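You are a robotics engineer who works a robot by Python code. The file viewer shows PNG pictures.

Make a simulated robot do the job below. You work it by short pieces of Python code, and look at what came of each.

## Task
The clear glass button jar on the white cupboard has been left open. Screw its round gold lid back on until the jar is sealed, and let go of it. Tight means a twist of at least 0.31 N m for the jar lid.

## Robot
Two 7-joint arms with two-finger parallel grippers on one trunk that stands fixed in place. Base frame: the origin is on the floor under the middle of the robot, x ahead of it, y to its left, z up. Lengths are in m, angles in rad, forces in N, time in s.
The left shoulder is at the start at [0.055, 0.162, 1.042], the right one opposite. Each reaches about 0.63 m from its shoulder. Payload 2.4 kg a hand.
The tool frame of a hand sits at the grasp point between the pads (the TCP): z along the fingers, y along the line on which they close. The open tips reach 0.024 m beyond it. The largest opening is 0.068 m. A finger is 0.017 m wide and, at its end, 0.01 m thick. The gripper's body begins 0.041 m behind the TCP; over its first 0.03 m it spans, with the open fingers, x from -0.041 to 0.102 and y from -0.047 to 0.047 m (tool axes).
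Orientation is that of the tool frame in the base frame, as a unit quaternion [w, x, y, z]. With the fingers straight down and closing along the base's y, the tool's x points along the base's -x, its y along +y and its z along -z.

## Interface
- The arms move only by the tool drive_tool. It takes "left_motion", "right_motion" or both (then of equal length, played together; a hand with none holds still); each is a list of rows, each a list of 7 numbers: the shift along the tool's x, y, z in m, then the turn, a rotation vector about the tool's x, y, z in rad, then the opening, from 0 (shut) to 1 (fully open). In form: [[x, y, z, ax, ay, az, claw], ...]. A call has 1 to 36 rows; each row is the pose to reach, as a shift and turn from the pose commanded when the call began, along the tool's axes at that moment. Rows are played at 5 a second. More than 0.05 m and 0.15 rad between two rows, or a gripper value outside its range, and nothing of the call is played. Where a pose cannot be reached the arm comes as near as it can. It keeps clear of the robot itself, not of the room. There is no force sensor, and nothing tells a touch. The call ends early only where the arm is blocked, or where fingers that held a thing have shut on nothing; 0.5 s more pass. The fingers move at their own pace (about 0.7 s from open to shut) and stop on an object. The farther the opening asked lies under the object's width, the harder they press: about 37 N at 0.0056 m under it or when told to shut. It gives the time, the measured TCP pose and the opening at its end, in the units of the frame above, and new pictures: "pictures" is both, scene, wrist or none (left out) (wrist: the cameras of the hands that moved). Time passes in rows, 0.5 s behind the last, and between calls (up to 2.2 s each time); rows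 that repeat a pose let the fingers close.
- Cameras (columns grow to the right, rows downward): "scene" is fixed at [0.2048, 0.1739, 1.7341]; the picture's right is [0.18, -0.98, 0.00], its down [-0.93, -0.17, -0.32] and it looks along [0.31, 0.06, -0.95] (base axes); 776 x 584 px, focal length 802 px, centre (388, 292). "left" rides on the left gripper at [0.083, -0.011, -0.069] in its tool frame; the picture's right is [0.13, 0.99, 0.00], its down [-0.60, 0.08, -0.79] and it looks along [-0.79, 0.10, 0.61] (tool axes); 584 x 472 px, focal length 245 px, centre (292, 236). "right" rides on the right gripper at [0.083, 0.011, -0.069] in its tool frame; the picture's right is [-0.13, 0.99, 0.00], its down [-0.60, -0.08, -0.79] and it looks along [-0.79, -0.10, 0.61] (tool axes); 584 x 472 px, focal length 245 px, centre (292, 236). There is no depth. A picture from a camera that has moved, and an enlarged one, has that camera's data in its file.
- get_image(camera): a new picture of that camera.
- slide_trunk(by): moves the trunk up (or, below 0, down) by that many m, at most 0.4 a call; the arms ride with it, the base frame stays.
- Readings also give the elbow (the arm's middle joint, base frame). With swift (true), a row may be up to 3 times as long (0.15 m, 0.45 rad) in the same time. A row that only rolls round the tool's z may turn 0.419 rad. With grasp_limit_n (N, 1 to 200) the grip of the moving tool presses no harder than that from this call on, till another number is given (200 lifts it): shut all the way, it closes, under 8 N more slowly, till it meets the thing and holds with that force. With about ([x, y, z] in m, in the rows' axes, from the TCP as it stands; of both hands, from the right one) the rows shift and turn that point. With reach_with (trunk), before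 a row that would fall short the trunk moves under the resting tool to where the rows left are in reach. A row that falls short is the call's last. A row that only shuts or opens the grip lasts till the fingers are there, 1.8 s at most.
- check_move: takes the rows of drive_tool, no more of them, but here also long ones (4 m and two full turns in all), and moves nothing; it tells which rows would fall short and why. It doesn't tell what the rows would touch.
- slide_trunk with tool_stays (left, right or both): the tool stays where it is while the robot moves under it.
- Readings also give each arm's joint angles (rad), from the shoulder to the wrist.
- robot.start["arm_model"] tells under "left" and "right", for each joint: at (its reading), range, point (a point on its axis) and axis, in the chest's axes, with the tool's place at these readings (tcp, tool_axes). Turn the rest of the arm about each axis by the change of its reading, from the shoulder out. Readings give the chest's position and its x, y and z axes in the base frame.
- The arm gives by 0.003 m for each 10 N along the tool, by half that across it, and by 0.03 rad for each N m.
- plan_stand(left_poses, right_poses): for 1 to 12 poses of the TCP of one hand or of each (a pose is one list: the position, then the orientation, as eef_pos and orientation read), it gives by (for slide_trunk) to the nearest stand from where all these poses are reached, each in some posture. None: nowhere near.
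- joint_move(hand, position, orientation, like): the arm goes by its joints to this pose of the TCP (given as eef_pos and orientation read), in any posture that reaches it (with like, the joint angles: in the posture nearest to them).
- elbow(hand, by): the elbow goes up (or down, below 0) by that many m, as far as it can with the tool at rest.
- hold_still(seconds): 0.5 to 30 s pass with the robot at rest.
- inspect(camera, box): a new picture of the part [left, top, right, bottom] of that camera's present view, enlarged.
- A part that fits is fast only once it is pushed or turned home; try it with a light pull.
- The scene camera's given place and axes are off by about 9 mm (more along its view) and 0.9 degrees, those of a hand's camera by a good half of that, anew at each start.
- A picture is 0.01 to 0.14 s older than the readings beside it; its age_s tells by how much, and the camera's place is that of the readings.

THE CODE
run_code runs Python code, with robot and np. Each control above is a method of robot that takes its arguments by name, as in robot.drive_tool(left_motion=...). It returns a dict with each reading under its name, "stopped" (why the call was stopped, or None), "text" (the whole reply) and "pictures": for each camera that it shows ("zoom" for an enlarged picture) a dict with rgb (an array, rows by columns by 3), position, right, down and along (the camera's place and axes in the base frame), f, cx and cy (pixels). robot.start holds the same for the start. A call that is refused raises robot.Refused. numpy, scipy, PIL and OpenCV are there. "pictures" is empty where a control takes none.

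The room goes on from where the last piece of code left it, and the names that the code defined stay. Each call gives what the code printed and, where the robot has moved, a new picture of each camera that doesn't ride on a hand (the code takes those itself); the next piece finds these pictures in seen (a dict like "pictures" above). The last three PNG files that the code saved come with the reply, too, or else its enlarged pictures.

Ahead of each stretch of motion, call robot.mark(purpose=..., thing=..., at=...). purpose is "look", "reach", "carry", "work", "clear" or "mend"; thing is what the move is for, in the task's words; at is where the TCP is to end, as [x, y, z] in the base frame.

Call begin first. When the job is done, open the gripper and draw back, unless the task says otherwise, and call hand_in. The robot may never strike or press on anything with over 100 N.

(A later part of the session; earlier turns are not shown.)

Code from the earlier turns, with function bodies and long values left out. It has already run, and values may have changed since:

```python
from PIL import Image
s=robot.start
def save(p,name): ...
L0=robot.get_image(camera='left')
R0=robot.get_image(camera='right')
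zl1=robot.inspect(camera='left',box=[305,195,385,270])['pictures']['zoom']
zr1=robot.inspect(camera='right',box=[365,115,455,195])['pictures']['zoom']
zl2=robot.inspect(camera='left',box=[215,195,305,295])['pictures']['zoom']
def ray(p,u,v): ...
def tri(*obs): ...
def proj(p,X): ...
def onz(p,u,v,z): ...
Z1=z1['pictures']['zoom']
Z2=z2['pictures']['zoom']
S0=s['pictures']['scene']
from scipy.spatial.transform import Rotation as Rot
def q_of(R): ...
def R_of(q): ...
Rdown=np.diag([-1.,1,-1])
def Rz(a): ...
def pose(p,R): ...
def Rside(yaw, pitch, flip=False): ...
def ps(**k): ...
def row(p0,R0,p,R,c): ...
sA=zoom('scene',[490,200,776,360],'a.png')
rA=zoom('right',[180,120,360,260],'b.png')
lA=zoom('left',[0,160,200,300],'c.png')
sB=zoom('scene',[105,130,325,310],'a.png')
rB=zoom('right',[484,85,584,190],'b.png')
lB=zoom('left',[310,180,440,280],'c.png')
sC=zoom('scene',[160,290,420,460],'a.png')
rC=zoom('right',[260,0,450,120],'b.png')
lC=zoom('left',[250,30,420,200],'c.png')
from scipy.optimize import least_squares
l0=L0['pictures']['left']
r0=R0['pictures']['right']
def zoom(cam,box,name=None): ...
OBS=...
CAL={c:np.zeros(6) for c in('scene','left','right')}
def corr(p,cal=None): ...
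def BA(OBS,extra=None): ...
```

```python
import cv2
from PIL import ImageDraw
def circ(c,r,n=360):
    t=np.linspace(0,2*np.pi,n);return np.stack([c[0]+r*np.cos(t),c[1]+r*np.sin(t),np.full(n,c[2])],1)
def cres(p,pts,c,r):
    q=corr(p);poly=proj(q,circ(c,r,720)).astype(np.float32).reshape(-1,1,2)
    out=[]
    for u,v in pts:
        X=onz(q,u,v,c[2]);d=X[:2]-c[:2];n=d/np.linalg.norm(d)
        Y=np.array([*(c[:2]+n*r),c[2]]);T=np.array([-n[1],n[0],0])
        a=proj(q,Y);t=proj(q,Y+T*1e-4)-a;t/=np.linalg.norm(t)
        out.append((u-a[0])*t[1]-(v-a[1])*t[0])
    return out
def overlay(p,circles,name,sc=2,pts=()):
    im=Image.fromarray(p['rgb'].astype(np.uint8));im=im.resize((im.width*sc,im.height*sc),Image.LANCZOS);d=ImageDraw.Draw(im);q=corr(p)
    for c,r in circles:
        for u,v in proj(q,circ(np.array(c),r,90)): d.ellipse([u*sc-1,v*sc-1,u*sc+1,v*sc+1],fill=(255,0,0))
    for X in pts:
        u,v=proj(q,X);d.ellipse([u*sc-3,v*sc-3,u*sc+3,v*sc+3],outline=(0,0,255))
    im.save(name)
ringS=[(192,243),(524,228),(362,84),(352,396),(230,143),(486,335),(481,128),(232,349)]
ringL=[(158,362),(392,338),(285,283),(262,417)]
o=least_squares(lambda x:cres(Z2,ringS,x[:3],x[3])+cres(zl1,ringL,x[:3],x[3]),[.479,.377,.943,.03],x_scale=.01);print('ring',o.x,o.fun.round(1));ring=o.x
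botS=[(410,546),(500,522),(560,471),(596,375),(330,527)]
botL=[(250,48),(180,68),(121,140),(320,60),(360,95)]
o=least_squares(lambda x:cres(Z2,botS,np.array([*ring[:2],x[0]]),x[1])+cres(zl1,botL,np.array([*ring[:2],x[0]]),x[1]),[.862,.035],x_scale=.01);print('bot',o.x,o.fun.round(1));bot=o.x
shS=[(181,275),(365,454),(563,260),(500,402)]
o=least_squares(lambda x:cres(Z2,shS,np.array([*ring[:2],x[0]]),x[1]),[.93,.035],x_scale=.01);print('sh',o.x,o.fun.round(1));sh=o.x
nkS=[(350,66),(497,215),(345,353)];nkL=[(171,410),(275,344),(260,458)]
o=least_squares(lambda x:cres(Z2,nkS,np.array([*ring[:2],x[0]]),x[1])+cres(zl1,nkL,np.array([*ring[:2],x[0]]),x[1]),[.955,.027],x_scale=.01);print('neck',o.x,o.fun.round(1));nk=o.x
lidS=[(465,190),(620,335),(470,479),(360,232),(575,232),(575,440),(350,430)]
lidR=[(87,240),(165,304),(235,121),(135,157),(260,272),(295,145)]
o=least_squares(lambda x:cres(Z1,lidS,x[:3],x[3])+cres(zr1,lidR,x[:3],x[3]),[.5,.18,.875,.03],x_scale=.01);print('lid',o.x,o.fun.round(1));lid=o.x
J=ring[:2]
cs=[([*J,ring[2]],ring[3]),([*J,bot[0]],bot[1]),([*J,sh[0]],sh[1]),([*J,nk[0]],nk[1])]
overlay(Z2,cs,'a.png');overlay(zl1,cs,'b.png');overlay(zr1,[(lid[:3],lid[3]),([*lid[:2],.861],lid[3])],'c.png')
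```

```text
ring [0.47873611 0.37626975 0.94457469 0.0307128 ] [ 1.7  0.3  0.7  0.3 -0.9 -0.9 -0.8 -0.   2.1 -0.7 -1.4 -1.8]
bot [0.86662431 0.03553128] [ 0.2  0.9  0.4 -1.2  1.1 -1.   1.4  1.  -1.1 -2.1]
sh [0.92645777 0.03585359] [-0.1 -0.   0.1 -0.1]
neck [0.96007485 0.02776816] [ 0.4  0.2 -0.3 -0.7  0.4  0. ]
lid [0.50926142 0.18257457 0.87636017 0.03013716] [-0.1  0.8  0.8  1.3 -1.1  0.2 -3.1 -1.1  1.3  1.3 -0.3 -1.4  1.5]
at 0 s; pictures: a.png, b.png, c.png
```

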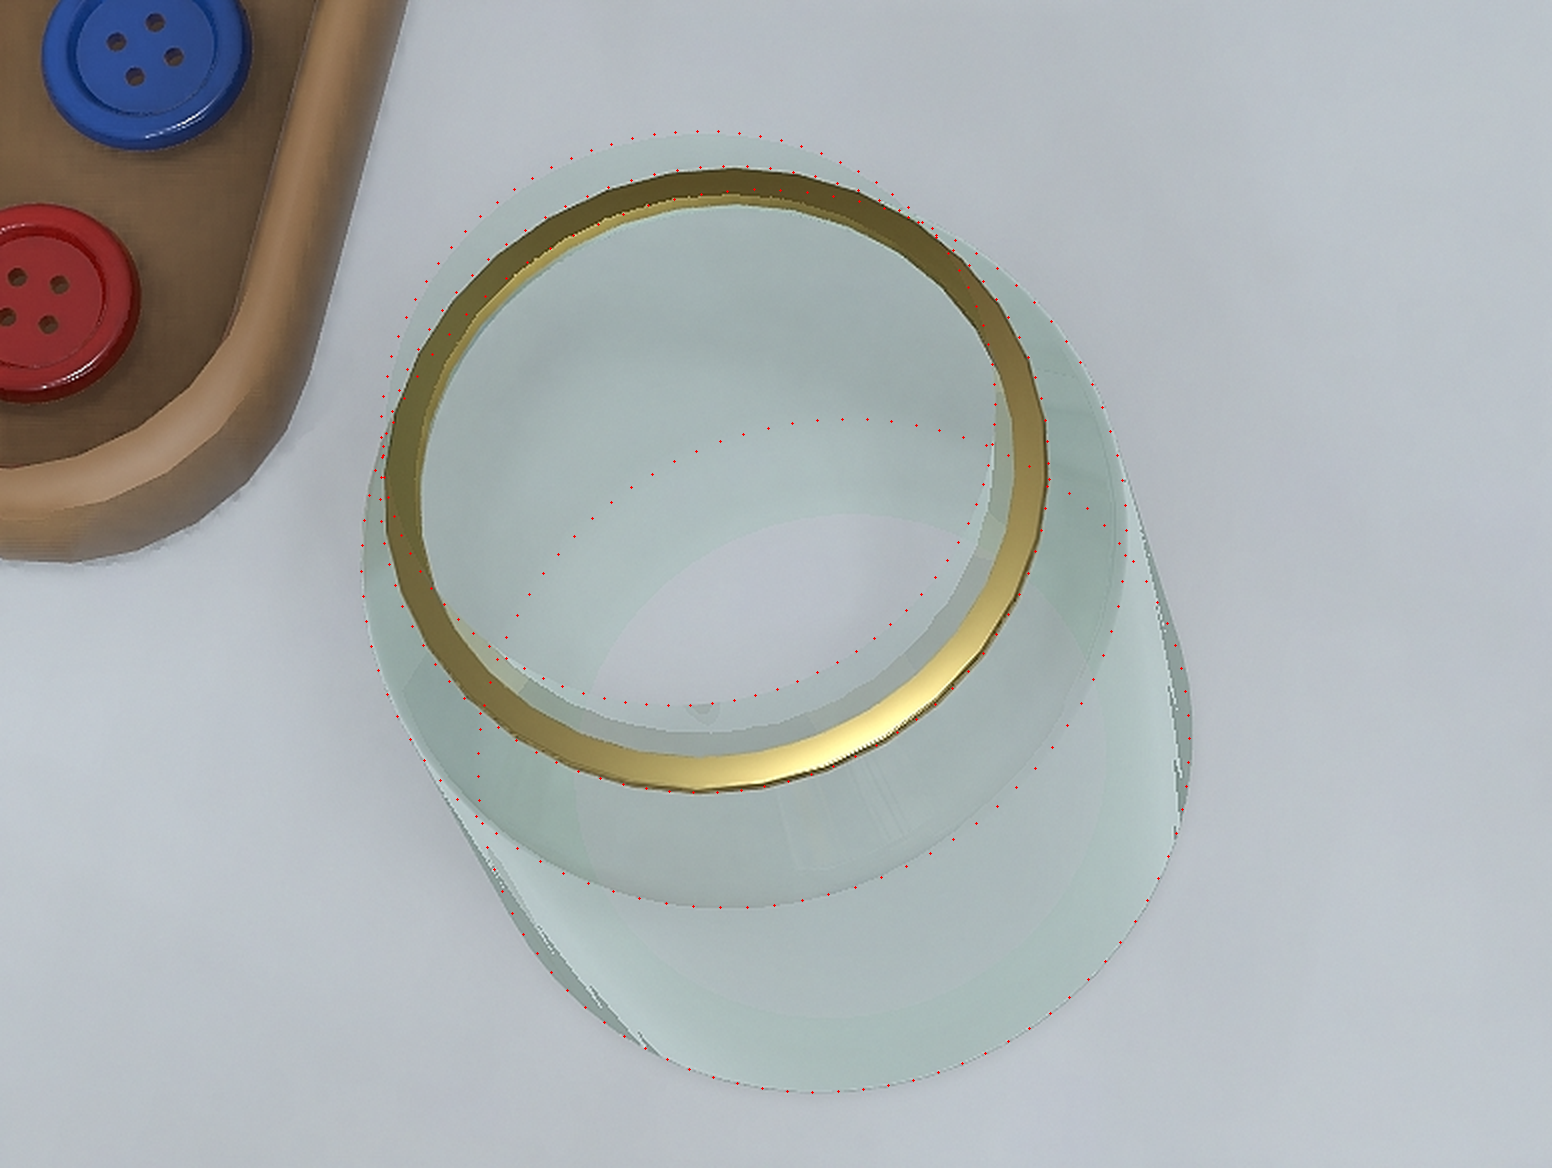

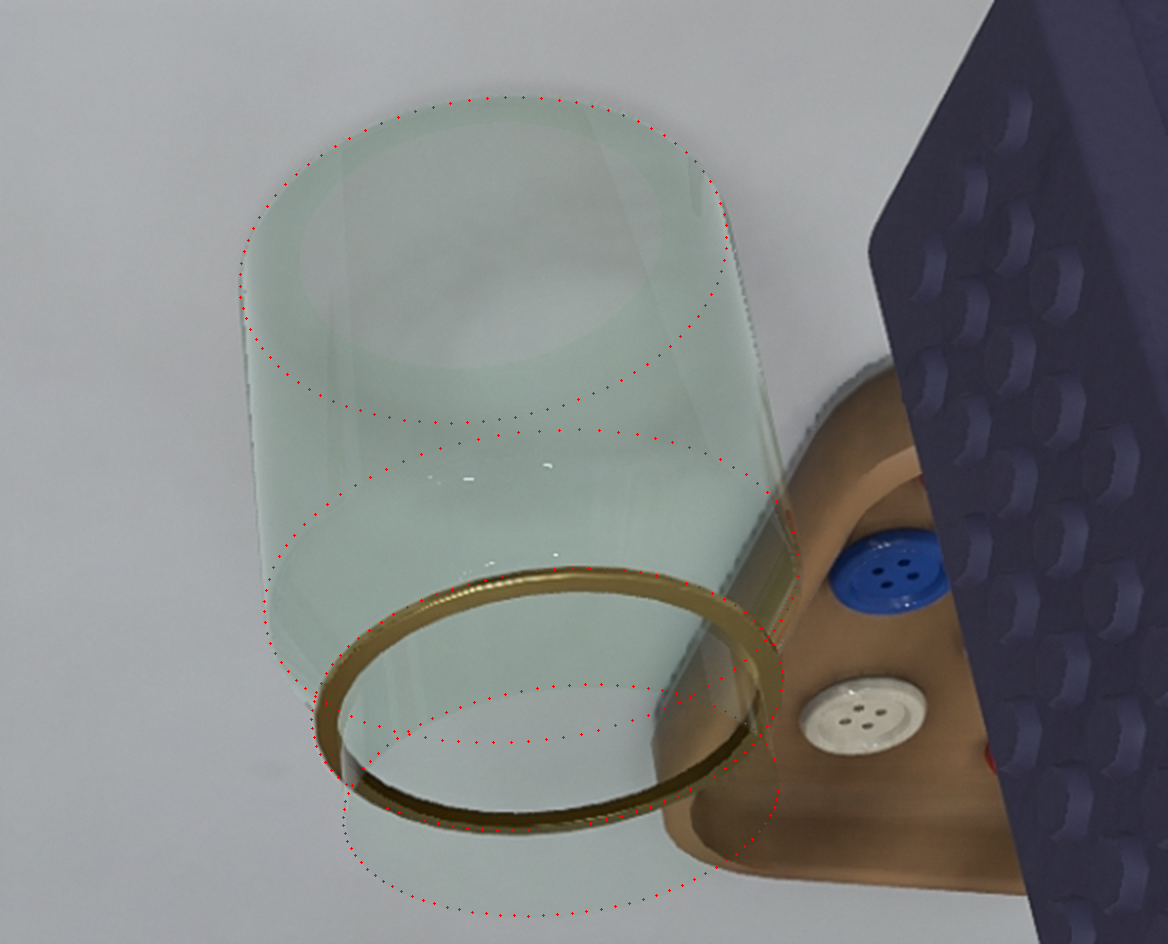

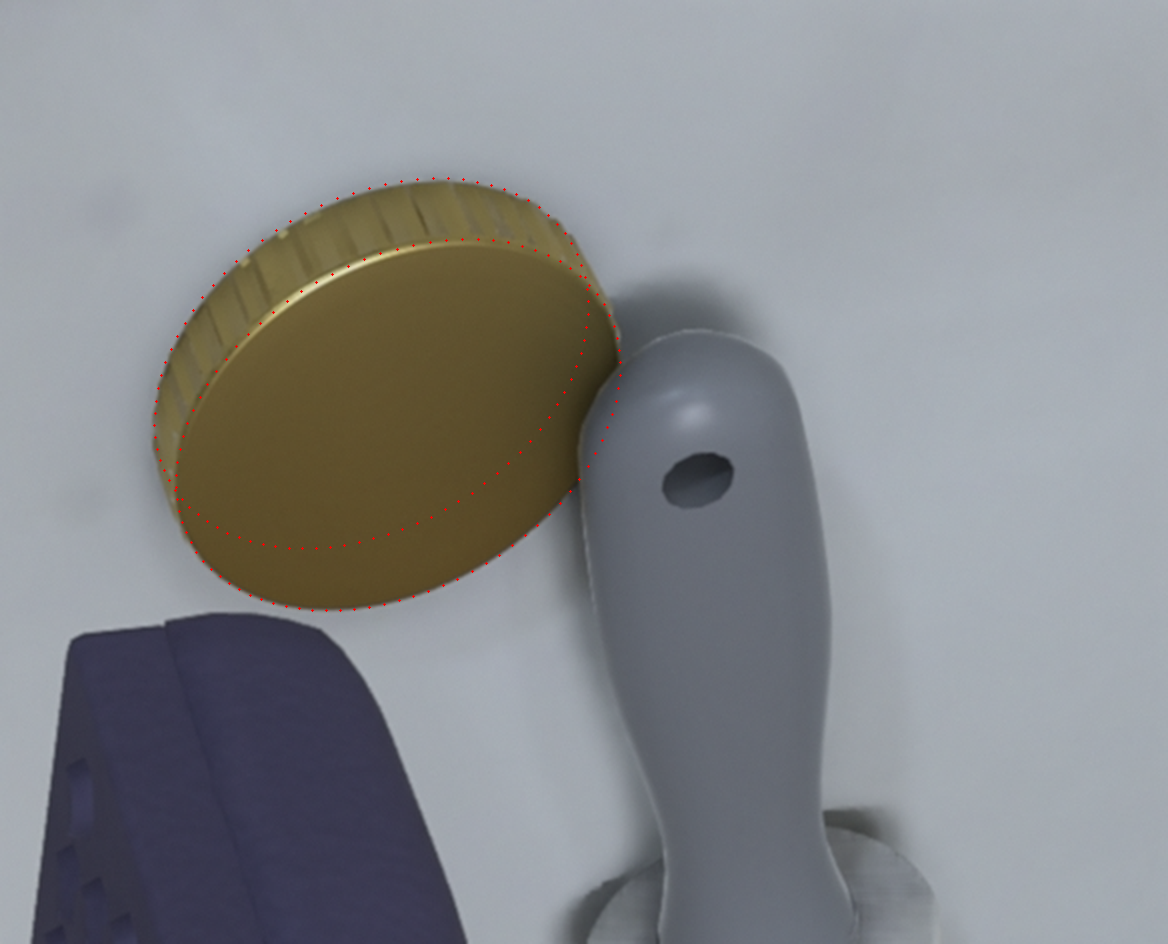

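```python
AM=s['arm_model']
CH=[np.array(s['chest position']),np.array(s['chest axes']).T]
def rod(a,t):
    K=np.array([[0,-a[2],a[1]],[a[2],0,-a[0]],[-a[1],a[0],0]]);return np.eye(3)+np.sin(t)*K+(1-np.cos(t))*K@K
MOD={}
for h in AM:
    m=AM[h];ax=np.array(m['axis']);ax/=np.linalg.norm(ax,axis=1)[:,None]
    T=np.array(m['tool_axes']).T;U,_,Vt=np.linalg.svd(T)
    MOD[h]=(np.array(m['at']),np.array(m['point']),ax,np.array(m['tcp']),U@Vt,np.array(m['range']))
def fk(h,q,ch=None,full=False):
    at,pt,ax,tcp,T,rg=MOD[h];ch=ch or CH
    R=ch[1].copy();t=ch[0].copy();Ps=[];As=[]
    for i in range(7):
        Ps.append(R@pt[i]+t);As.append(R@ax[i])
        Ri=rod(ax[i],q[i]-at[i]);t=t+R@(pt[i]-Ri@pt[i]);R=R@Ri
    if full: return R@tcp+t,R@T,np.array(Ps),np.array(As)
    return R@tcp+t,R@T
def ik(h,p,R,q0,ch=None,marg=0.03,it=80):
    rg=MOD[h][5];lo=rg[:,0]+marg;hi=rg[:,1]-marg;q=np.clip(np.array(q0,float),lo,hi)
    for k in range(it):
        x,Rx,Ps,As=fk(h,q,ch,True)
        e=np.r_[p-x,0.2*Rot.from_matrix(R@Rx.T).as_rotvec()]
        if np.linalg.norm(e)<1e-5:break
        Jm=np.r_[np.cross(As,x-Ps).T,0.2*As.T]
        free=np.ones(7,bool)
        for _ in range(3):
            Jf=Jm*free;dq=Jf.T@np.linalg.solve(Jf@Jf.T+1e-5*np.eye(6)+0.02*np.linalg.norm(e)*np.eye(6),e)
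            bad=((q<=lo)&(dq<0))|((q>=hi)&(dq>0))
            if not bad.any():break
            free&=~bad
        q=np.clip(q+dq*min(1,.4/max(1e-9,abs(dq).max())),lo,hi)
    return q,np.linalg.norm(e)
qL=np.array(s['left_joint angles']);qR=np.array(s['right_joint angles'])
print(fk('left',qL),fk('right',qR))
np.set_printoptions(precision=4,suppress=True,linewidth=160)
print(fk('left',qL,full=True)[2]);print(fk('left',np.zeros(7),full=True))
rng=np.random.default_rng(0)
def sols(h,p,R,n=25,ch=None):
    rg=MOD[h][5];out=[]
    for _ in range(n):
        q,e=ik(h,np.array(p),R,rng.uniform(rg[:,0],rg[:,1]),ch)
        if e<3e-4: out.append(q)
    return out
for p in ([.455,.2,.971],[.455,.28,.971],[.452,.338,.971],[.49,.183,.887]):
    print(p)
    for q in sols('left',p,Rdown,14): print('  ',q.round(2),fk('left',q,full=True)[2][3])
```

```text
(array([0.23339102, 0.26555036, 1.10924979]), array([[-0.9999509 , -0.00227338,  0.00262136],
       [-0.00227513,  0.99999576,  0.00279329],
       [-0.00262775,  0.0028084 , -0.99995173]])) (array([0.32191272, 0.02986914, 1.17592586]), array([[-0.99994317,  0.00131398,  0.00507767],
       [ 0.00132151,  0.99999614,  0.00323697],
       [-0.00507337,  0.00326471, -0.99994093]]))
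[[0.0548 0.1013 1.0418]
 [0.0548 0.1625 1.0418]
 [0.0466 0.2217 1.0815]
 [0.0489 0.3537 1.1877]
 [0.1105 0.3379 1.228 ]
 [0.233  0.2651 1.2752]
 [0.2331 0.2652 1.2202]]
(array([-0.0337,  0.1626,  0.4222]), array([[-0.9899, -0.0001, -0.1414],
       [-0.0001,  1.    , -0.    ],
       [ 0.1414,  0.    , -0.9899]]), array([[ 0.0548,  0.1013,  1.0418],
       [ 0.0548,  0.1625,  1.0418],
       [ 0.0447,  0.1625,  0.9708],
       [ 0.0469,  0.1626,  0.8013],
       [ 0.0111,  0.1626,  0.7351],
       [-0.0102,  0.1627,  0.5865],
       [-0.018 ,  0.1626,  0.5321]]), array([[-0.    , -1.    , -0.    ],
       [ 0.9899,  0.    , -0.1416],
       [ 0.1415, -0.0001,  0.9899],
       [ 0.    , -1.    , -0.0001],
       [ 0.1414, -0.    ,  0.9899],
       [ 0.    , -1.    , -0.    ],
       [ 0.1414, -0.    ,  0.9899]]))
[0.455, 0.2, 0.971]
   [ 2.38 -0.27  2.48  1.16 -2.46 -1.33 -0.47] [0.2525 0.1149 1.1705]
   [ 2.38 -0.26  2.48  1.16 -2.46 -1.32 -0.47] [0.2523 0.1155 1.171 ]
   [-0.96  2.54  1.12  1.17 -1.16  1.57 -2.67] [0.2475 0.2793 1.1262]
   [ 1.72  0.61 -1.13  1.16 -1.75  1.98 -2.62] [0.2647 0.2796 1.0541]
   [ 1.72  0.61 -1.13  1.16 -1.75  1.98 -2.62] [0.2647 0.2796 1.054 ]
   [-0.96  2.54  1.12  1.16  1.98 -1.57  0.47] [0.2477 0.2793 1.126 ]
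   [ 1.78  0.63 -1.26  1.16  1.48 -1.92  0.53] [0.262  0.2828 1.0641]
[0.455, 0.28, 0.971]
   [ 2.03 -0.2   1.74  1.01  1.26  1.65  2.34] [0.284  0.1401 1.1116]
   [ 1.79  0.74 -1.25  1.01  1.42 -1.92  0.25] [0.2463 0.3063 1.0653]
   [ 1.72  0.72 -1.1   1.01  1.31 -1.98  0.24] [0.2494 0.3034 1.0559]
   [ 1.84 -0.2   1.35  1.01  1.59  1.84  2.31] [0.2917 0.141  1.078 ]
   [-1.07  2.39  1.3   1.01  1.8  -1.7   0.24] [0.237  0.3071 1.1036]
   [2.35 0.01 2.53 1.01 0.49 1.33 2.61] [0.2593 0.179  1.1676]
   [ 2.35 -0.    2.51  1.01  0.51  1.33  2.6 ] [0.2599 0.1775 1.1667]
   [ 2.26 -0.09  2.27  1.01  0.76  1.41  2.49] [0.2682 0.1605 1.1531]
[0.452, 0.338, 0.971]
   [-1.12  2.36  1.39  0.79  1.7  -1.75  0.  ] [0.2354 0.3127 1.0941]
   [ 1.84  0.04  1.3   0.79 -1.47 -1.85 -0.84] [0.29   0.1975 1.0785]
   [-0.85  2.5   0.56  0.79  2.33 -1.5  -0.11] [0.2342 0.2939 1.1337]
   [ 2.19  0.73 -2.22  0.79  2.04 -1.61 -0.04] [0.233  0.3056 1.117 ]
   [2.28 0.19 2.5  0.79 0.45 1.41 2.55] [0.2619 0.2232 1.1483]
   [1.81 0.05 1.22 0.79 1.75 1.88 2.31] [0.2906 0.1988 1.0736]
[0.49, 0.183, 0.887]
   [ 1.53 -0.34  1.07  0.92  1.99  1.8   2.66] [0.2863 0.1038 1.0121]
   [ 1.99  0.41 -2.19  0.91  2.09 -1.35  0.36] [0.278  0.239  1.0891]
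   [ 1.55  0.45 -1.12  0.92 -1.92  1.78 -2.74] [0.2795 0.2449 1.0169]
   [ 2.04  0.37 -2.34  0.91  2.23 -1.29  0.32] [0.2781 0.2322 1.0983]
   [ 2.09 -0.22  2.51  0.92  0.71  1.22  2.79] [0.2828 0.1253 1.1093]
   [ 1.99  0.42 -2.19  0.92 -1.06  1.35 -2.78] [0.2779 0.2395 1.0887]
   [ 1.45  0.39 -0.85  0.91  0.98 -1.88  0.34] [0.2805 0.2348 0.9999]
   [ 1.37  0.29 -0.56  0.91  0.69 -1.98  0.25] [0.2816 0.2186 0.9843]
   [ 1.97  0.43 -2.13  0.91  2.04 -1.37  0.37] [0.278  0.2412 1.0854]
   [ 1.5  -0.32  0.97  0.92  2.07  1.84  2.68] [0.2863 0.1073 1.006 ]
at 0 s; pictures: none, as the robot has not moved
```

```python
Sc=corr(S0)
print('edge',onz(corr(sC),0,92,.861),onz(corr(sC),776,231,.861),onz(corr(sA),0,531,.861))
print('handle end',onz(corr(Z1),290,369,.887),'side',onz(corr(Z1),354,300,.887),onz(corr(Z1),320,80,.887),onz(corr(Z1),215,310,.887))
print('tray',onz(corr(sB),430,380,.88),onz(corr(sB),385,412,.88),onz(corr(sB),490,140,.88))
print('tin',onz(Sc,100,100,.861),onz(Sc,20,170,.861))
def cm(h,p,R):
    st=last
    r=row(np.array(st[h+'_eef_pos']),R_of(st[h+'_orientation']),p,R,1)
    try: return robot.check_move(**{h+'_motion':[r]})['text']
    except robot.Refused as e: return str(e)
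last=s
print(cm('left',[.509,.183,.887],Rz(1.35)@Rdown))
for Wy in (.33,.30,.28,.26):
  for yaw in (50,60,70):
    for pit in (5,12):
        R=Rside(np.radians(yaw),np.radians(pit));d=np.array([np.cos(np.radians(yaw)),np.sin(np.radians(yaw)),0])
        p=np.array([.457,Wy,.905])-.011*d-.024*R[:,2]
        so=sols('right',p,R,8)
        rg=MOD['right'][5]
        so.sort(key=lambda q:-np.minimum(q-rg[:,0],rg[:,1]-q).min())
        print(Wy,yaw,pit,so[0].round(2) if so else None,ps(right_poses=[pose(p,R)]))
```

```text
edge [0.4151 0.4989 0.861 ] [0.4179 0.1931 0.861 ] [0.4176 0.1127 0.861 ]
handle end [0.4919 0.2152 0.887 ] side [0.5082 0.2055 0.887 ] [0.5523 0.2204 0.887 ] [0.501  0.2318 0.887 ]
tray [0.4968 0.4349 0.88  ] [0.482  0.4476 0.88  ] [0.5929 0.4369 0.88  ]
tin [0.6654 0.6493 0.861 ] [0.553  0.7168 0.861 ]
left hand would fall short: row 1 (row 1: joint 1, 2 at its end (1 is at the shoulder); short by 0.049 m and 0.192 rad; another posture of the arm reaches the last pose; with reach_with the robot looks for a place from which the rows are in reach)
0.33 50 5 None by: -0.2
0.33 50 12 None by: None
0.33 60 5 None by: -0.2
0.33 60 12 None by: -0.1
0.33 70 5 None by: -0.2
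0.33 70 12 None by: -0.2
0.3 50 5 [ 1.55 -0.37 -1.96  0.99  2.77  0.57  2.11] by: -0.2
0.3 50 12 [ 1.21 -0.35 -1.33  1.02 -0.01 -0.5  -2.16] by: -0.1
0.3 60 5 [ 1.3  -0.28 -1.51  0.93  2.68  0.17  1.62] by: -0.2
0.3 60 12 [ 1.29 -0.29 -1.39  0.96 -2.71  0.27  0.66] by: -0.1
0.3 70 5 [ 1.39 -0.3  -1.61  0.74  0.34  0.18 -2.19] by: -0.2
0.3 70 12 [ 1.42 -0.3  -1.56  0.78 -0.86  0.15 -1.  ] by: -0.2
0.28 50 5 [ 1.25 -0.22 -1.51  1.14 -0.36 -0.49 -1.65] by: -0.2
0.28 50 12 None by: -0.1
0.28 60 5 [ 1.36 -0.17 -1.62  1.08 -0.54 -0.24 -1.32] by: -0.2
0.28 60 12 [ 1.44 -0.18 -1.63  1.11  0.1  -0.27 -1.87] by: -0.1
0.28 70 5 [ 1.4  -0.18 -1.64  0.91 -2.52 -0.14  0.7 ] by: -0.2
0.28 70 12 [ 1.25 -0.21 -1.23  0.95  1.48 -0.31  2.6 ] by: -0.2
0.26 50 5 [ 1.47 -0.14 -1.8   1.27 -0.39 -0.6  -1.26] by: -0.1
0.26 50 12 None by: -0.1
0.26 60 5 [ 1.27 -0.08 -1.47  1.2  -0.25 -0.23 -1.77] by: -0.2
0.26 60 12 [ 1.24 -0.1  -1.34  1.23 -2.71  0.35  0.61] by: -0.1
0.26 70 5 [ 1.07 -0.16 -1.03  1.05 -1.57  0.33 -0.87] by: -0.2
0.26 70 12 [ 1.52 -0.09 -1.72  1.08 -0.23  0.03 -1.46] by: -0.2
at 0 s; pictures: scene
```

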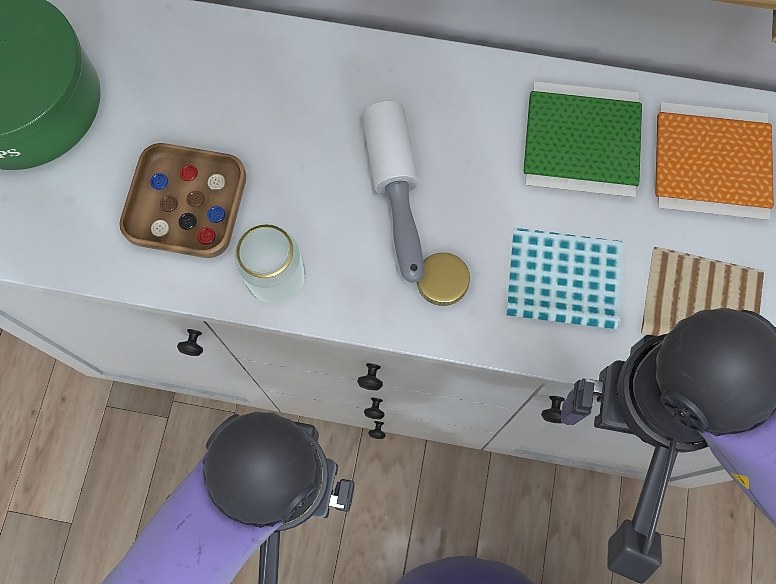

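```python
def rpose(W,yaw,pit,zt=.905,back=0):
    R=Rside(np.radians(yaw),np.radians(pit));d=np.array([np.cos(np.radians(yaw)),np.sin(np.radians(yaw)),0])
    return np.array([W[0],W[1],zt])-(.011+back)*d-.024*R[:,2],R
for W in ([.479,.376],[.457,.34],[.457,.30],[.457,.28],[.457,.26],[.457,.13]):
  print(W,'left only',ps(left_poses=[pose([*W,.971],Rdown)]),ps(left_poses=[pose([*W,.995],Rdown)]))
  for yaw,pit in ((55,12),(65,12),(60,22)):
        p,R=rpose(W,yaw,pit)
        print('  ',yaw,pit,ps(right_poses=[pose(p,R)]),'both',ps(right_poses=[pose(p,R)],left_poses=[pose([*W,.971],Rdown)]),cm('right',p,R).split(';')[2:-1])
```

```text
[0.479, 0.376] left only by: None by: None
   55 12 by: None both by: None [' no clear posture reaches the last pose from here']
   65 12 by: None both by: None [' no clear posture reaches the last pose from here']
   60 22 by: None both by: None [' no clear posture reaches the last pose from here']
[0.457, 0.34] left only by: None by: None
   55 12 by: None both by: None [' no clear posture reaches the last pose from here']
   65 12 by: -0.2 both by: None [' the last pose is in reach with the trunk moved by -0.1 m']
   60 22 by: None both by: None [' no clear posture reaches the last pose from here']
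[0.457, 0.3] left only by: 0.0 by: 0.1
   55 12 by: -0.1 both by: 0.0 []
   65 12 by: -0.1 both by: 0.0 []
   60 22 by: -0.1 both by: 0.0 []
[0.457, 0.28] left only by: 0.0 by: 0.0
   55 12 by: -0.1 both by: 0.0 []
   65 12 by: -0.1 both by: 0.0 []
   60 22 by: -0.1 both by: 0.0 []
[0.457, 0.26] left only by: 0.0 by: 0.0
   55 12 by: -0.1 both by: 0.0 []
   65 12 by: -0.1 both by: 0.0 []
   60 22 by: -0.1 both by: 0.0 []
[0.457, 0.13] left only by: 0.0 by: 0.0
   55 12 by: 0.0 both by: 0.0 []
   65 12 by: 0.0 both by: 0.0 []
   60 22 by: 0.0 both by: 0.0 []
at 0 s; pictures: scene
```

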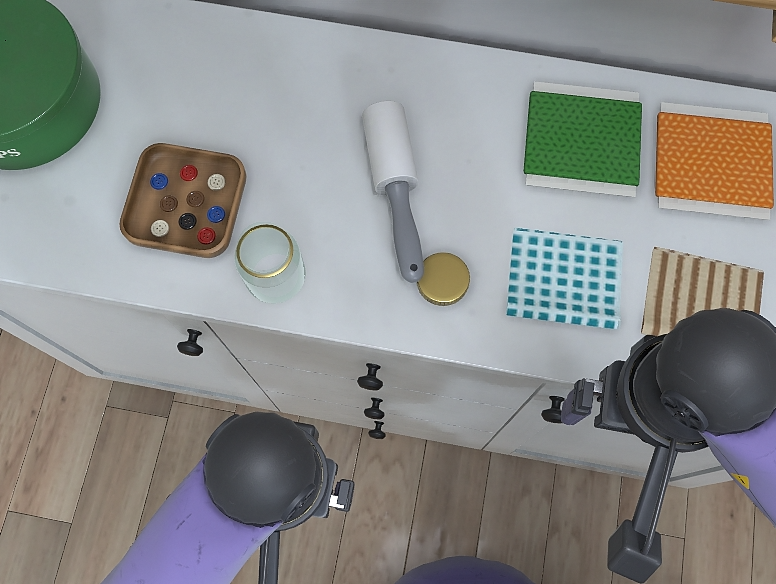

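```python
W=np.array([.458,.28])
p,R=rpose(W,60,12);print(cm('right',p,R))
def Ry(a): return Rot.from_euler('y',a).as_matrix()
Rj=Rz(np.radians(24))@Ry(-np.radians(18))@Rdown
print(Rj)
def jar_tcp(J,ztip): # tip centre on the jar axis at ztip
    return np.array([J[0],J[1],ztip+.005])-(.024-.005)*Rj[:,2]
gj=jar_tcp(J,.9495);pre=gj-.05*Rj[:,2];print(gj,pre)
print(cm('left',pre,Rj));print(ps(left_poses=[pose(pre,Rj),pose(gj,Rj),pose(gj+[0,0,.015],Rj)]))
qpre,e=ik('left',pre,Rj,[2.0,.75,-1.8,1.0,1.8,-1.5,0.2]);print(qpre,e)
for t in np.linspace(0,1,9):
    x,Rx,Ps,_=fk('left',qL+(qpre-qL)*t,full=True);print(t,x,Rx[:,2],'elbow',Ps[3])
q=qpre
for p,R in ((gj,Rj),(jar_tcp(W,.9495),Rj),([.48,.25,1.0],Rz(.8)@Ry(-.2)@Rdown),([.505,.19,.95],Rz(1.35)@Rdown),([.509,.183,.887],Rz(1.35)@Rdown),([*W,1.0],Rdown),([*W,.971],Rdown),([.457,.345,.975],Rdown)):
    q,e=ik('left',np.array(p),R,q);print(np.array(p),q.round(2),round(e,4),fk('left',q,full=True)[2][3])
```

```text
every row is in reach
[[-0.8688 -0.4067  0.2823]
 [-0.3868  0.9135  0.1257]
 [-0.309   0.     -0.9511]]
[0.4734 0.3739 0.9726] [0.4593 0.3676 1.0201]
every row is in reach
by: 0.0
[ 2.2323  0.9361 -1.8658  1.0458  1.617  -1.5577  0.4903] 5.406291964293359e-07
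0.0 [0.2334 0.2656 1.1092] [ 0.0026  0.0028 -1.    ] elbow [0.0489 0.3537 1.1877]
0.125 [0.2447 0.3154 1.0966] [ 0.1293 -0.1666 -0.9775] elbow [0.0329 0.3767 1.1492]
0.25 [0.2617 0.3534 1.0683] [ 0.2206 -0.299  -0.9284] elbow [0.0343 0.3927 1.1088]
0.375 [0.2887 0.3732 1.0319] [ 0.2643 -0.3906 -0.8818] elbow [0.0521 0.4009 1.074 ]
0.5 [0.3246 0.3749 0.9978] [ 0.2652 -0.4338 -0.8611] elbow [0.0824 0.4013 1.051 ]
0.625 [0.3643 0.3648 0.9741] [ 0.2423 -0.4151 -0.8769] elbow [0.1189 0.3944 1.0439]
0.75 [0.4026 0.3538 0.9666] [ 0.2233 -0.3186 -0.9212] elbow [0.1548 0.381  1.0538]
0.875 [0.4356 0.3527 0.9798] [ 0.2344 -0.1353 -0.9626] elbow [0.1832 0.3625 1.079 ]
1.0 [0.4593 0.3676 1.0201] [ 0.2823  0.1257 -0.951 ] elbow [0.1992 0.3403 1.1156]
[0.4734 0.3739 0.9726] [ 2.11  0.94 -1.88  1.02  1.62 -1.42  0.48] 0.0 [0.2072 0.3404 1.0968]
[0.4526 0.2776 0.9726] [ 2.17  0.95 -1.89  1.49  1.58 -1.46  0.93] 0.0 [0.202  0.3418 1.1056]
[0.48 0.25 1.  ] [ 2.15  0.63 -1.87  1.04  1.71 -1.64  1.16] 0.0 [0.2462 0.284  1.1226]
[0.505 0.19  0.95 ] [ 1.95  0.31 -1.85  0.54  1.86 -1.66  1.56] 0.0 [0.2855 0.2119 1.0893]
[0.509 0.183 0.887] [ 1.82  0.32 -1.86  0.6   1.84 -1.51  1.61] 0.0 [0.2891 0.2145 1.0592]
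[0.458 0.28  1.   ] [ 2.11  0.69 -1.8   0.89  1.79 -1.78  0.19] 0.0 [0.2424 0.2947 1.1141]
[0.458 0.28  0.971] [ 2.06  0.74 -1.81  0.98  1.79 -1.71  0.23] 0.0 [0.2399 0.3041 1.1016]
[0.457 0.345 0.975] [ 2.04  0.72 -1.83  0.65  1.75 -1.74 -0.09] 0.0 [0.2433 0.3008 1.0988]
at 0 s; pictures: scene
```

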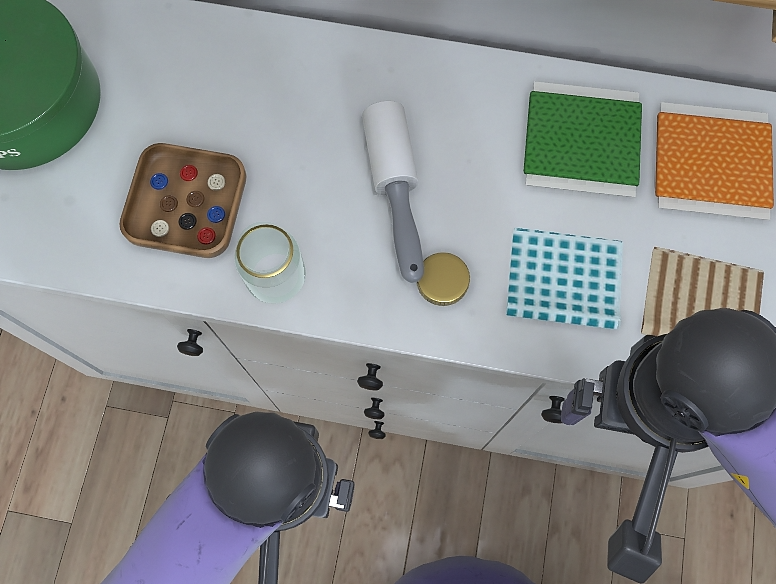

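```python
p1=np.array([.43,.354,1.045])
q1,e=ik('left',p1,Rj,qpre);print(q1,e)
print([fk('left',qL+(q1-qL)*t)[0] for t in (.6,.75,.9)])
robot.mark(purpose='reach',thing='button jar',at=[float(v) for v in gj])
last=robot.joint_move(hand='left',position=p1.tolist(),orientation=[float(v) for v in q_of(Rj)],like=q1.tolist())
print(last['text'])
def img(cam,name=None):
    p=robot.get_image(camera=cam)['pictures'][cam];p['cam']=cam
    if name: save(p,name)
    return p
l1=img('left','a.png')
```

```text
[ 2.345   1.0223 -1.8565  1.2516  1.6116 -1.6616  0.6001] 1.8003699961273194e-08
[array([0.3368, 0.3593, 0.9983]), array([0.3798, 0.3456, 0.9935]), array([0.4148, 0.3435, 1.014 ])]
time: 3.9
left_eef_pos: [0.4301, 0.3534, 1.0438]
left_orientation: [0.152, -0.206, 0.966, 0.03]
left_finger_gap: 0.0679
left_joint angles: [2.297, 1.049, -1.752, 1.292, 1.569, -1.709, 0.62]
left_elbow: [0.1737, 0.3594, 1.1154]
right_eef_pos: [0.3262, 0.0326, 1.1751]
right_orientation: [0.0, 0.0, 1.0, -0.001]
right_finger_gap: 0.068
right_joint angles: [2.646, -0.072, -1.778, 0.798, -0.688, 2.012, -2.162]
right_elbow: [0.1976, -0.1168, 1.2292]
trunk travel left (down, up): [-0.257, 0.592]
chest position: [0.0398, 0.0021, 1.0451]
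chest axes: [[0.9892, -0.0004, -0.1465], [0.0, 1.0, -0.0024], [0.1465, 0.0023, 0.9892]]
at 4 s; pictures: scene, a.png
```

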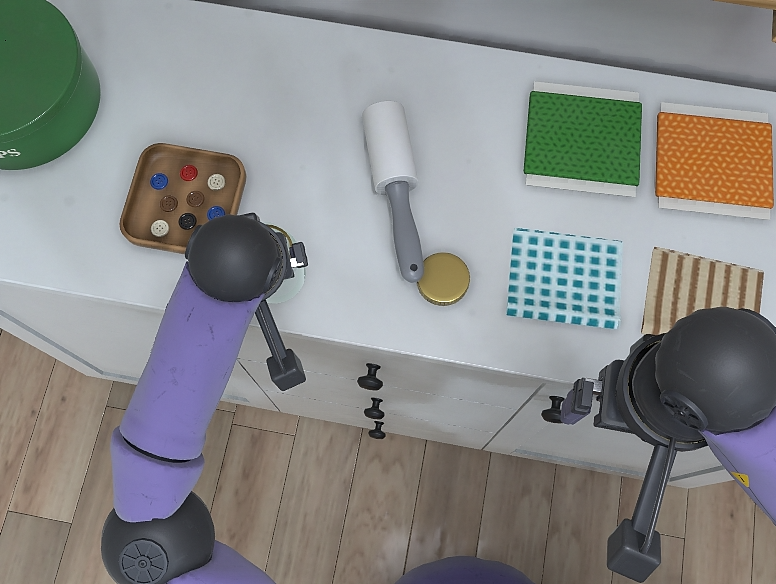

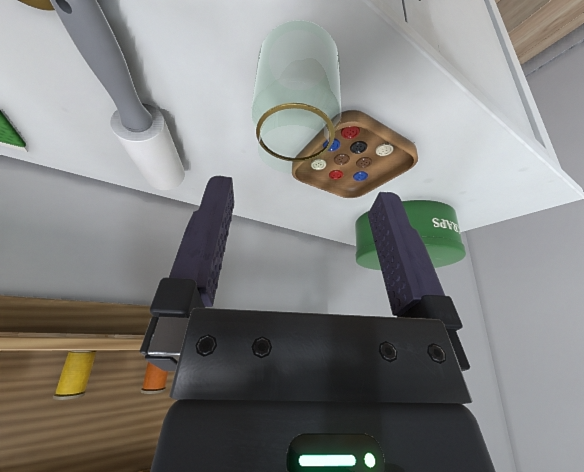

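```python
l1a=zoom('left',[240,90,420,200],'a.png')
l1b=zoom('left',[245,90,350,180],'b.png')
l1c=zoom('left',[0,0,200,160],'c.png')
```

```text
at 4 s; pictures: a.png, b.png, c.png
```

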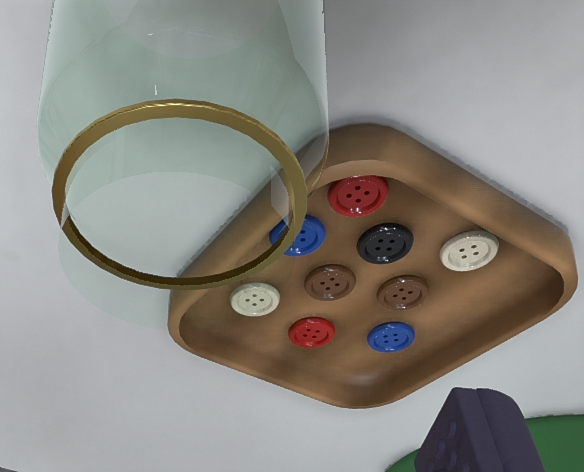

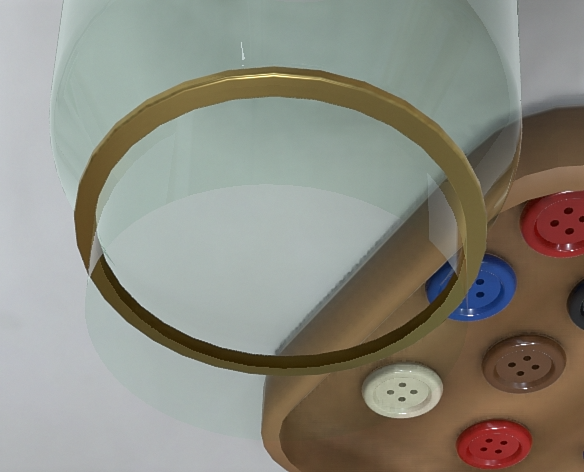

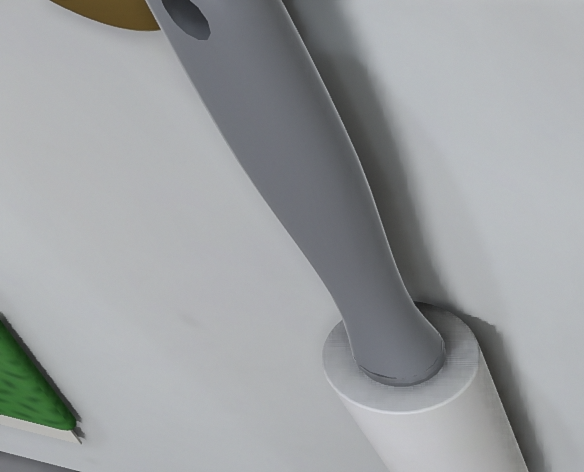

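```python
l1d=zoom('left',[180,165,270,240],'a.png')
l1e=zoom('left',[345,180,435,255],'b.png')
def tool(h,st=None):
    st=st or last;return np.array(st[h+'_eef_pos']),R_of(st[h+'_orientation'])
pt,Rt=tool('left')
l1f=zoom('left',[130,150,480,420])
overlay(l1f,[],'c.png',pts=[pt+Rt@np.array([a,b,z]) for a in(-.0085,.0085) for b in(-.034,.034) for z in (.024,0,-.024)])
```

```text
at 4 s; pictures: a.png, b.png, c.png
```

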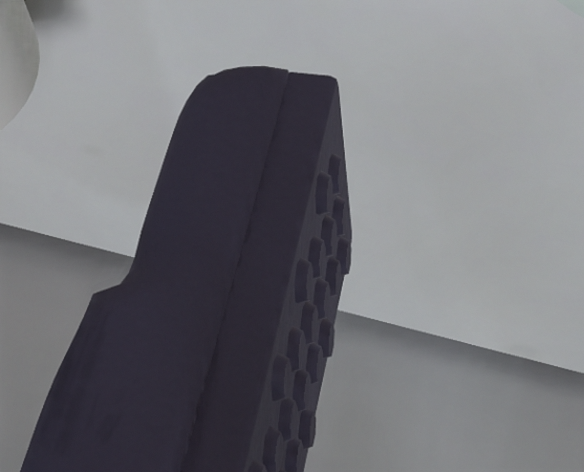

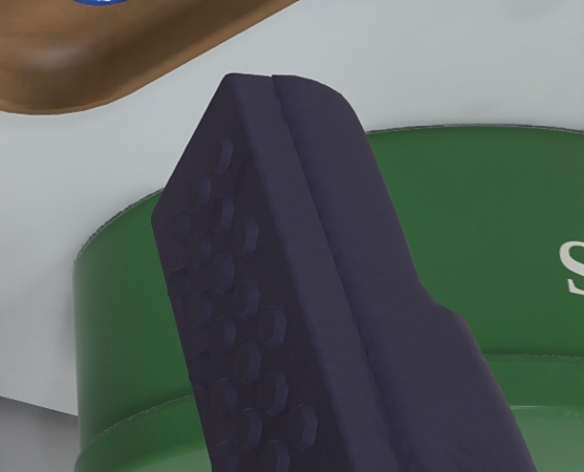

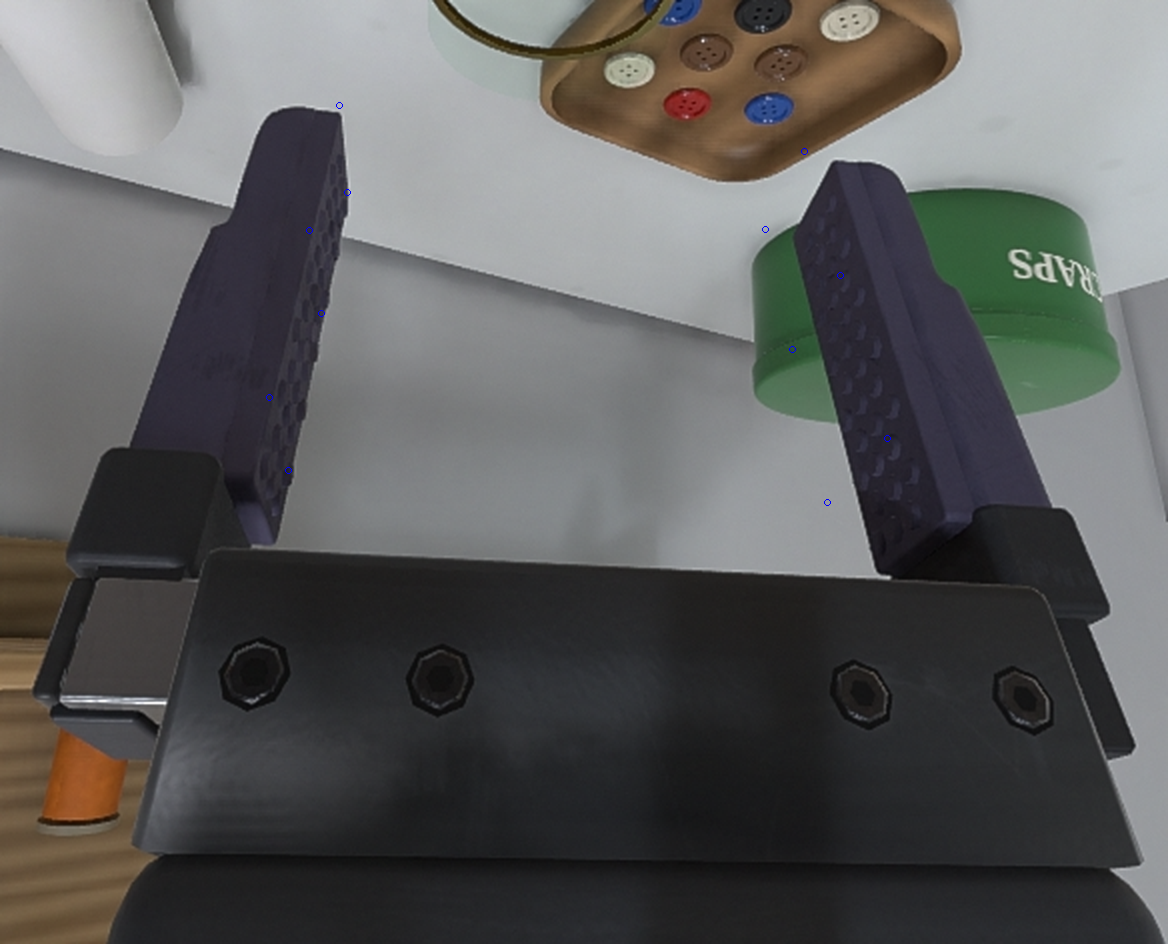

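```python
OBS['blue'].append((l1b,471,288));OBS['white'].append((l1b,402,392));OBS['red1'].append((l1b,494,445));OBS['red2'].append((l1a,358,195))
OBS['black']=[(sB,299,295),(l1a,385,245)];OBS['white2']=[(sB,209,318),(l1a,470,252)];OBS['blue2']=[(sB,206,166),(l1a,391,338)]
OBS['br1']=[(sB,324,222),(l1a,330,283)];OBS['br2']=[(sB,238,238),(l1a,403,293)]
OBS.pop('ring',None)
TOOLOBS=[(l1d,336,77,(1,-1,'t')),(l1d,352,235,(-1,-1,'t')),(l1e,227,73,(1,1,'t')),(l1e,151,216,(-1,1,'t')),(l1f,138,271.5,(-1,-1,'r')),(l1f,439,286,(-1,1,'r')),(l1f,474,264,(1,1,'r'))]
SCR=[(127,337,-1,0),(220,340,-1,1),(430.5,347,1,1),(511.5,350,1,0)]
pt1,Rt1=pt.copy(),Rt.copy()
def key(p): return (p['cam'],)+tuple(np.round(p['position'],4))
NUI={}
def corr(p,cal=None,nui=None):
    c=(cal or CAL)[p['cam']]+(NUI if nui is None else nui).get(key(p),0)
    if 'M' not in p:
        M=np.stack([p['right'],p['down'],p['along']],1);U,_,Vt=np.linalg.svd(M);p['M']=U@Vt
    M=p['M'];M2=M@Rot.from_rotvec(c[3:]).as_matrix()
    q=dict(p);q.update(position=np.array(p['position'])+M@c[:3],right=M2[:,0],down=M2[:,1],along=M2[:,2]);return q
def BA2(OBS,show=True):
    names=list(OBS);cams=['scene','left','right']
    ks=sorted({key(p) for n in names for p,_,_ in OBS[n] if p['cam']!='scene'})
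    g0=np.array([.0085,.0343,.024,-.028,.02,-.05,.03,.016]);gs=np.array([.0004,.0003,.0004,.01,.02,.02,.02,.02])
    n0=18+6*len(ks)+8
    x0=np.concatenate([CAL[c] for c in cams]+[np.zeros(6*len(ks)),g0]+[tri(*[(corr(p),u,v) for p,u,v in OBS[n]])[0] for n in names])
    def un(x): return {c:x[6*i:6*i+6] for i,c in enumerate(cams)},{k:x[18+6*i:24+6*i] for i,k in enumerate(ks)},x[n0-8:n0],{n:x[n0+3*i:n0+3+3*i] for i,n in enumerate(names)}
    def res(x):
        cal,nui,g,P=un(x);r=[];cache={}
        for n in names:
            for p,u,v in OBS[n]:
                if id(p) not in cache: cache[id(p)]=corr(p,cal,nui)
                r+=list((proj(cache[id(p)],P[n])-[u,v])/np.hypot(0.8,p['f']*0.0003))
        r+=list(cal['scene']/[.007,.007,.012,.012,.012,.012])
        for c in cams[1:]: r+=list(cal[c]/[.0035,.0035,.006,.006,.006,.006])
        for k in ks: r+=list(nui[k]/[.0004,.0004,.0004,.0012,.0012,.0012])
        r+=[P[f][2]/.002 for f in('f1','f2','f3')]
        r+=[(P['k1'][0]-P['k3'][0])/.001,(P['k1'][1]-P['k3'][1])/.001,(P['k1'][0]-P['k2'][0])/.001,(P['k1'][1]-P['k2'][1])/.001]
        r+=[(P['blue'][2]-P[k][2])/.0003 for k in('white','red1','red2','black','white2','blue2','br1','br2')]
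        r+=[(P['c6'][2]-P[k][2])/.001 for k in('c7','c8','c9')]
        r+=list((g-g0)/gs)
        for p,u,v,(a,b,c) in TOOLOBS:
            X=pt1+Rt1@np.array([a*g[0],b*g[1],g[2] if c=='t' else g[3]]);r+=list((proj(corr(p,cal,{}),X)-[u,v])/(p['f']*.003))
        for u,v,sg,i in SCR:
            X=pt1+Rt1@np.array([g[4],sg*g[6+i],g[5]]);r+=list((proj(corr(l1f,cal,{}),X)-[u,v])/1.)
        return np.array(r)
    o=least_squares(res,x0,x_scale=0.01)
    sd=np.sqrt(np.diag(np.linalg.inv(o.jac.T@o.jac)));cal,nui,g,P=un(o.x);cs,_,_,Ps=un(sd)
    CAL.update(cal);NUI.update(nui)
    for c in cams: print(c,CAL[c],cs[c])
    print('g',g,'tool res',o.fun[-22:].round(1))
    for n in names:
        if show is True or n in show: print(n,P[n],Ps[n],[np.round(proj(corr(p),P[n])-[u,v],1).tolist() for p,u,v in OBS[n]])
    print('cost',2*o.cost,len(o.fun)-len(x0));return P
P=BA2(OBS,show=('hole','blue','white','white2','c1','c2','c3','c6'))
ringL1=[(75,222),(487,225),(275,67),(285,375),(140,110),(420,112),(140,335),(430,335)]
o=least_squares(lambda x:cres(Z2,ringS,x[:3],x[3])+cres(zl1,ringL,x[:3],x[3])+cres(l1b,ringL1,x[:3],x[3]),ring,x_scale=.01);print('ring',o.x,o.fun.round(1));ring=o.x
nkL1=[(275,184),(85,310),(150,218),(400,217),(255,437)]
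o=least_squares(lambda x:cres(Z2,nkS,x[:3],x[3])+cres(zl1,nkL,x[:3],x[3])+cres(l1b,nkL1,x[:3],x[3]),[*ring[:2],.96,.028],x_scale=.01);print('neck',o.x,o.fun.round(1));nk=o.x
o=least_squares(lambda x:cres(Z1,lidS,x[:3],x[3])+cres(zr1,lidR,x[:3],x[3]),lid,x_scale=.01);print('lid',o.x,o.fun.round(1));lid=o.x
overlay(l1b,[(ring[:3],ring[3]),(nk[:3],nk[3])],'a.png')
```

```text
scene [-0.0062 -0.0093 -0.0084 -0.0141 -0.0086 -0.0057] [0.0014 0.0021 0.003  0.0021 0.0017 0.0025]
left [-0.0063 -0.0046  0.0032  0.0025 -0.0055 -0.0006] [0.0003 0.0005 0.001  0.0025 0.0025 0.0017]
right [ 0.0005 -0.0033  0.0078 -0.004  -0.0018 -0.0006] [0.0016 0.0012 0.0015 0.0025 0.0029 0.0022]
g [ 0.0078  0.0345  0.0239 -0.0302  0.0185 -0.0494  0.0288  0.0158] tool res [ 0.5 -0.  -0.  -0.2 -0.   0.4  0.1 -0.2 -0.2  1.1  0.1  1.5 -0.5 -2.4 -0.  -0.4  0.1 -0.1  0.   0.3 -0.1  0.2]
hole [0.5092 0.2154 0.8935] [0.002  0.0008 0.0019] [[-0.1, 0.3], [0.3, 0.7], [-0.3, -0.8]]
blue [0.5399 0.4593 0.8671] [0.0018 0.0015 0.0018] [[0.0, 0.9], [0.9, 0.1], [-1.2, 1.7], [1.1, -0.7]]
white [0.5815 0.4697 0.8671] [0.0021 0.0016 0.0019] [[-0.5, -0.6], [-1.1, 0.6], [-0.1, -0.9], [0.5, 0.1]]
c1 [ 0.6003 -0.057   0.8587] [0.003  0.0018 0.0024] [[0.7, 0.7], [-0.1, -0.2], [0.9, 0.8]]
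c2 [ 0.6012 -0.0191  0.8579] [0.0029 0.0016 0.0024] [[-0.1, 0.2], [-0.1, 0.3], [0.1, -0.1]]
c3 [0.5928 0.1088 0.8593] [0.0027 0.0012 0.0026] [[-0.3, 0.1], [-0.3, 0.2]]
c6 [ 0.6587 -0.0272  0.8618] [0.0032 0.0017 0.0023] [[-0.8, -0.2], [-1.0, 0.1], [0.2, -0.1]]
white2 [0.5104 0.5202 0.8671] [0.0017 0.0018 0.0019] [[-0.5, 0.3], [-0.3, -0.1]]
cost 115.00262750332523 94
ring [0.4808 0.3736 0.9421 0.0305] [ 2.3 -0.8  0.9 -0.5 -0.2 -2.2 -1.3 -0.1  2.1 -1.1 -5.4  1.7  2.1  2.4 -2.1 -0.4  3.7  0.1 -3.9 -1.9]
neck [0.4809 0.3738 0.9572 0.0274] [-0.5 -2.8 -2.1 -2.1 -3.4  2.5  0.7 -0.9  5.3  0.2  1.3]
lid [0.5116 0.1806 0.8727 0.0301] [-0.1  0.6  1.   1.5 -1.3  0.2 -2.7 -0.8  1.5  1.  -0.3 -1.4  1. ]
at 4 s; pictures: a.png
```

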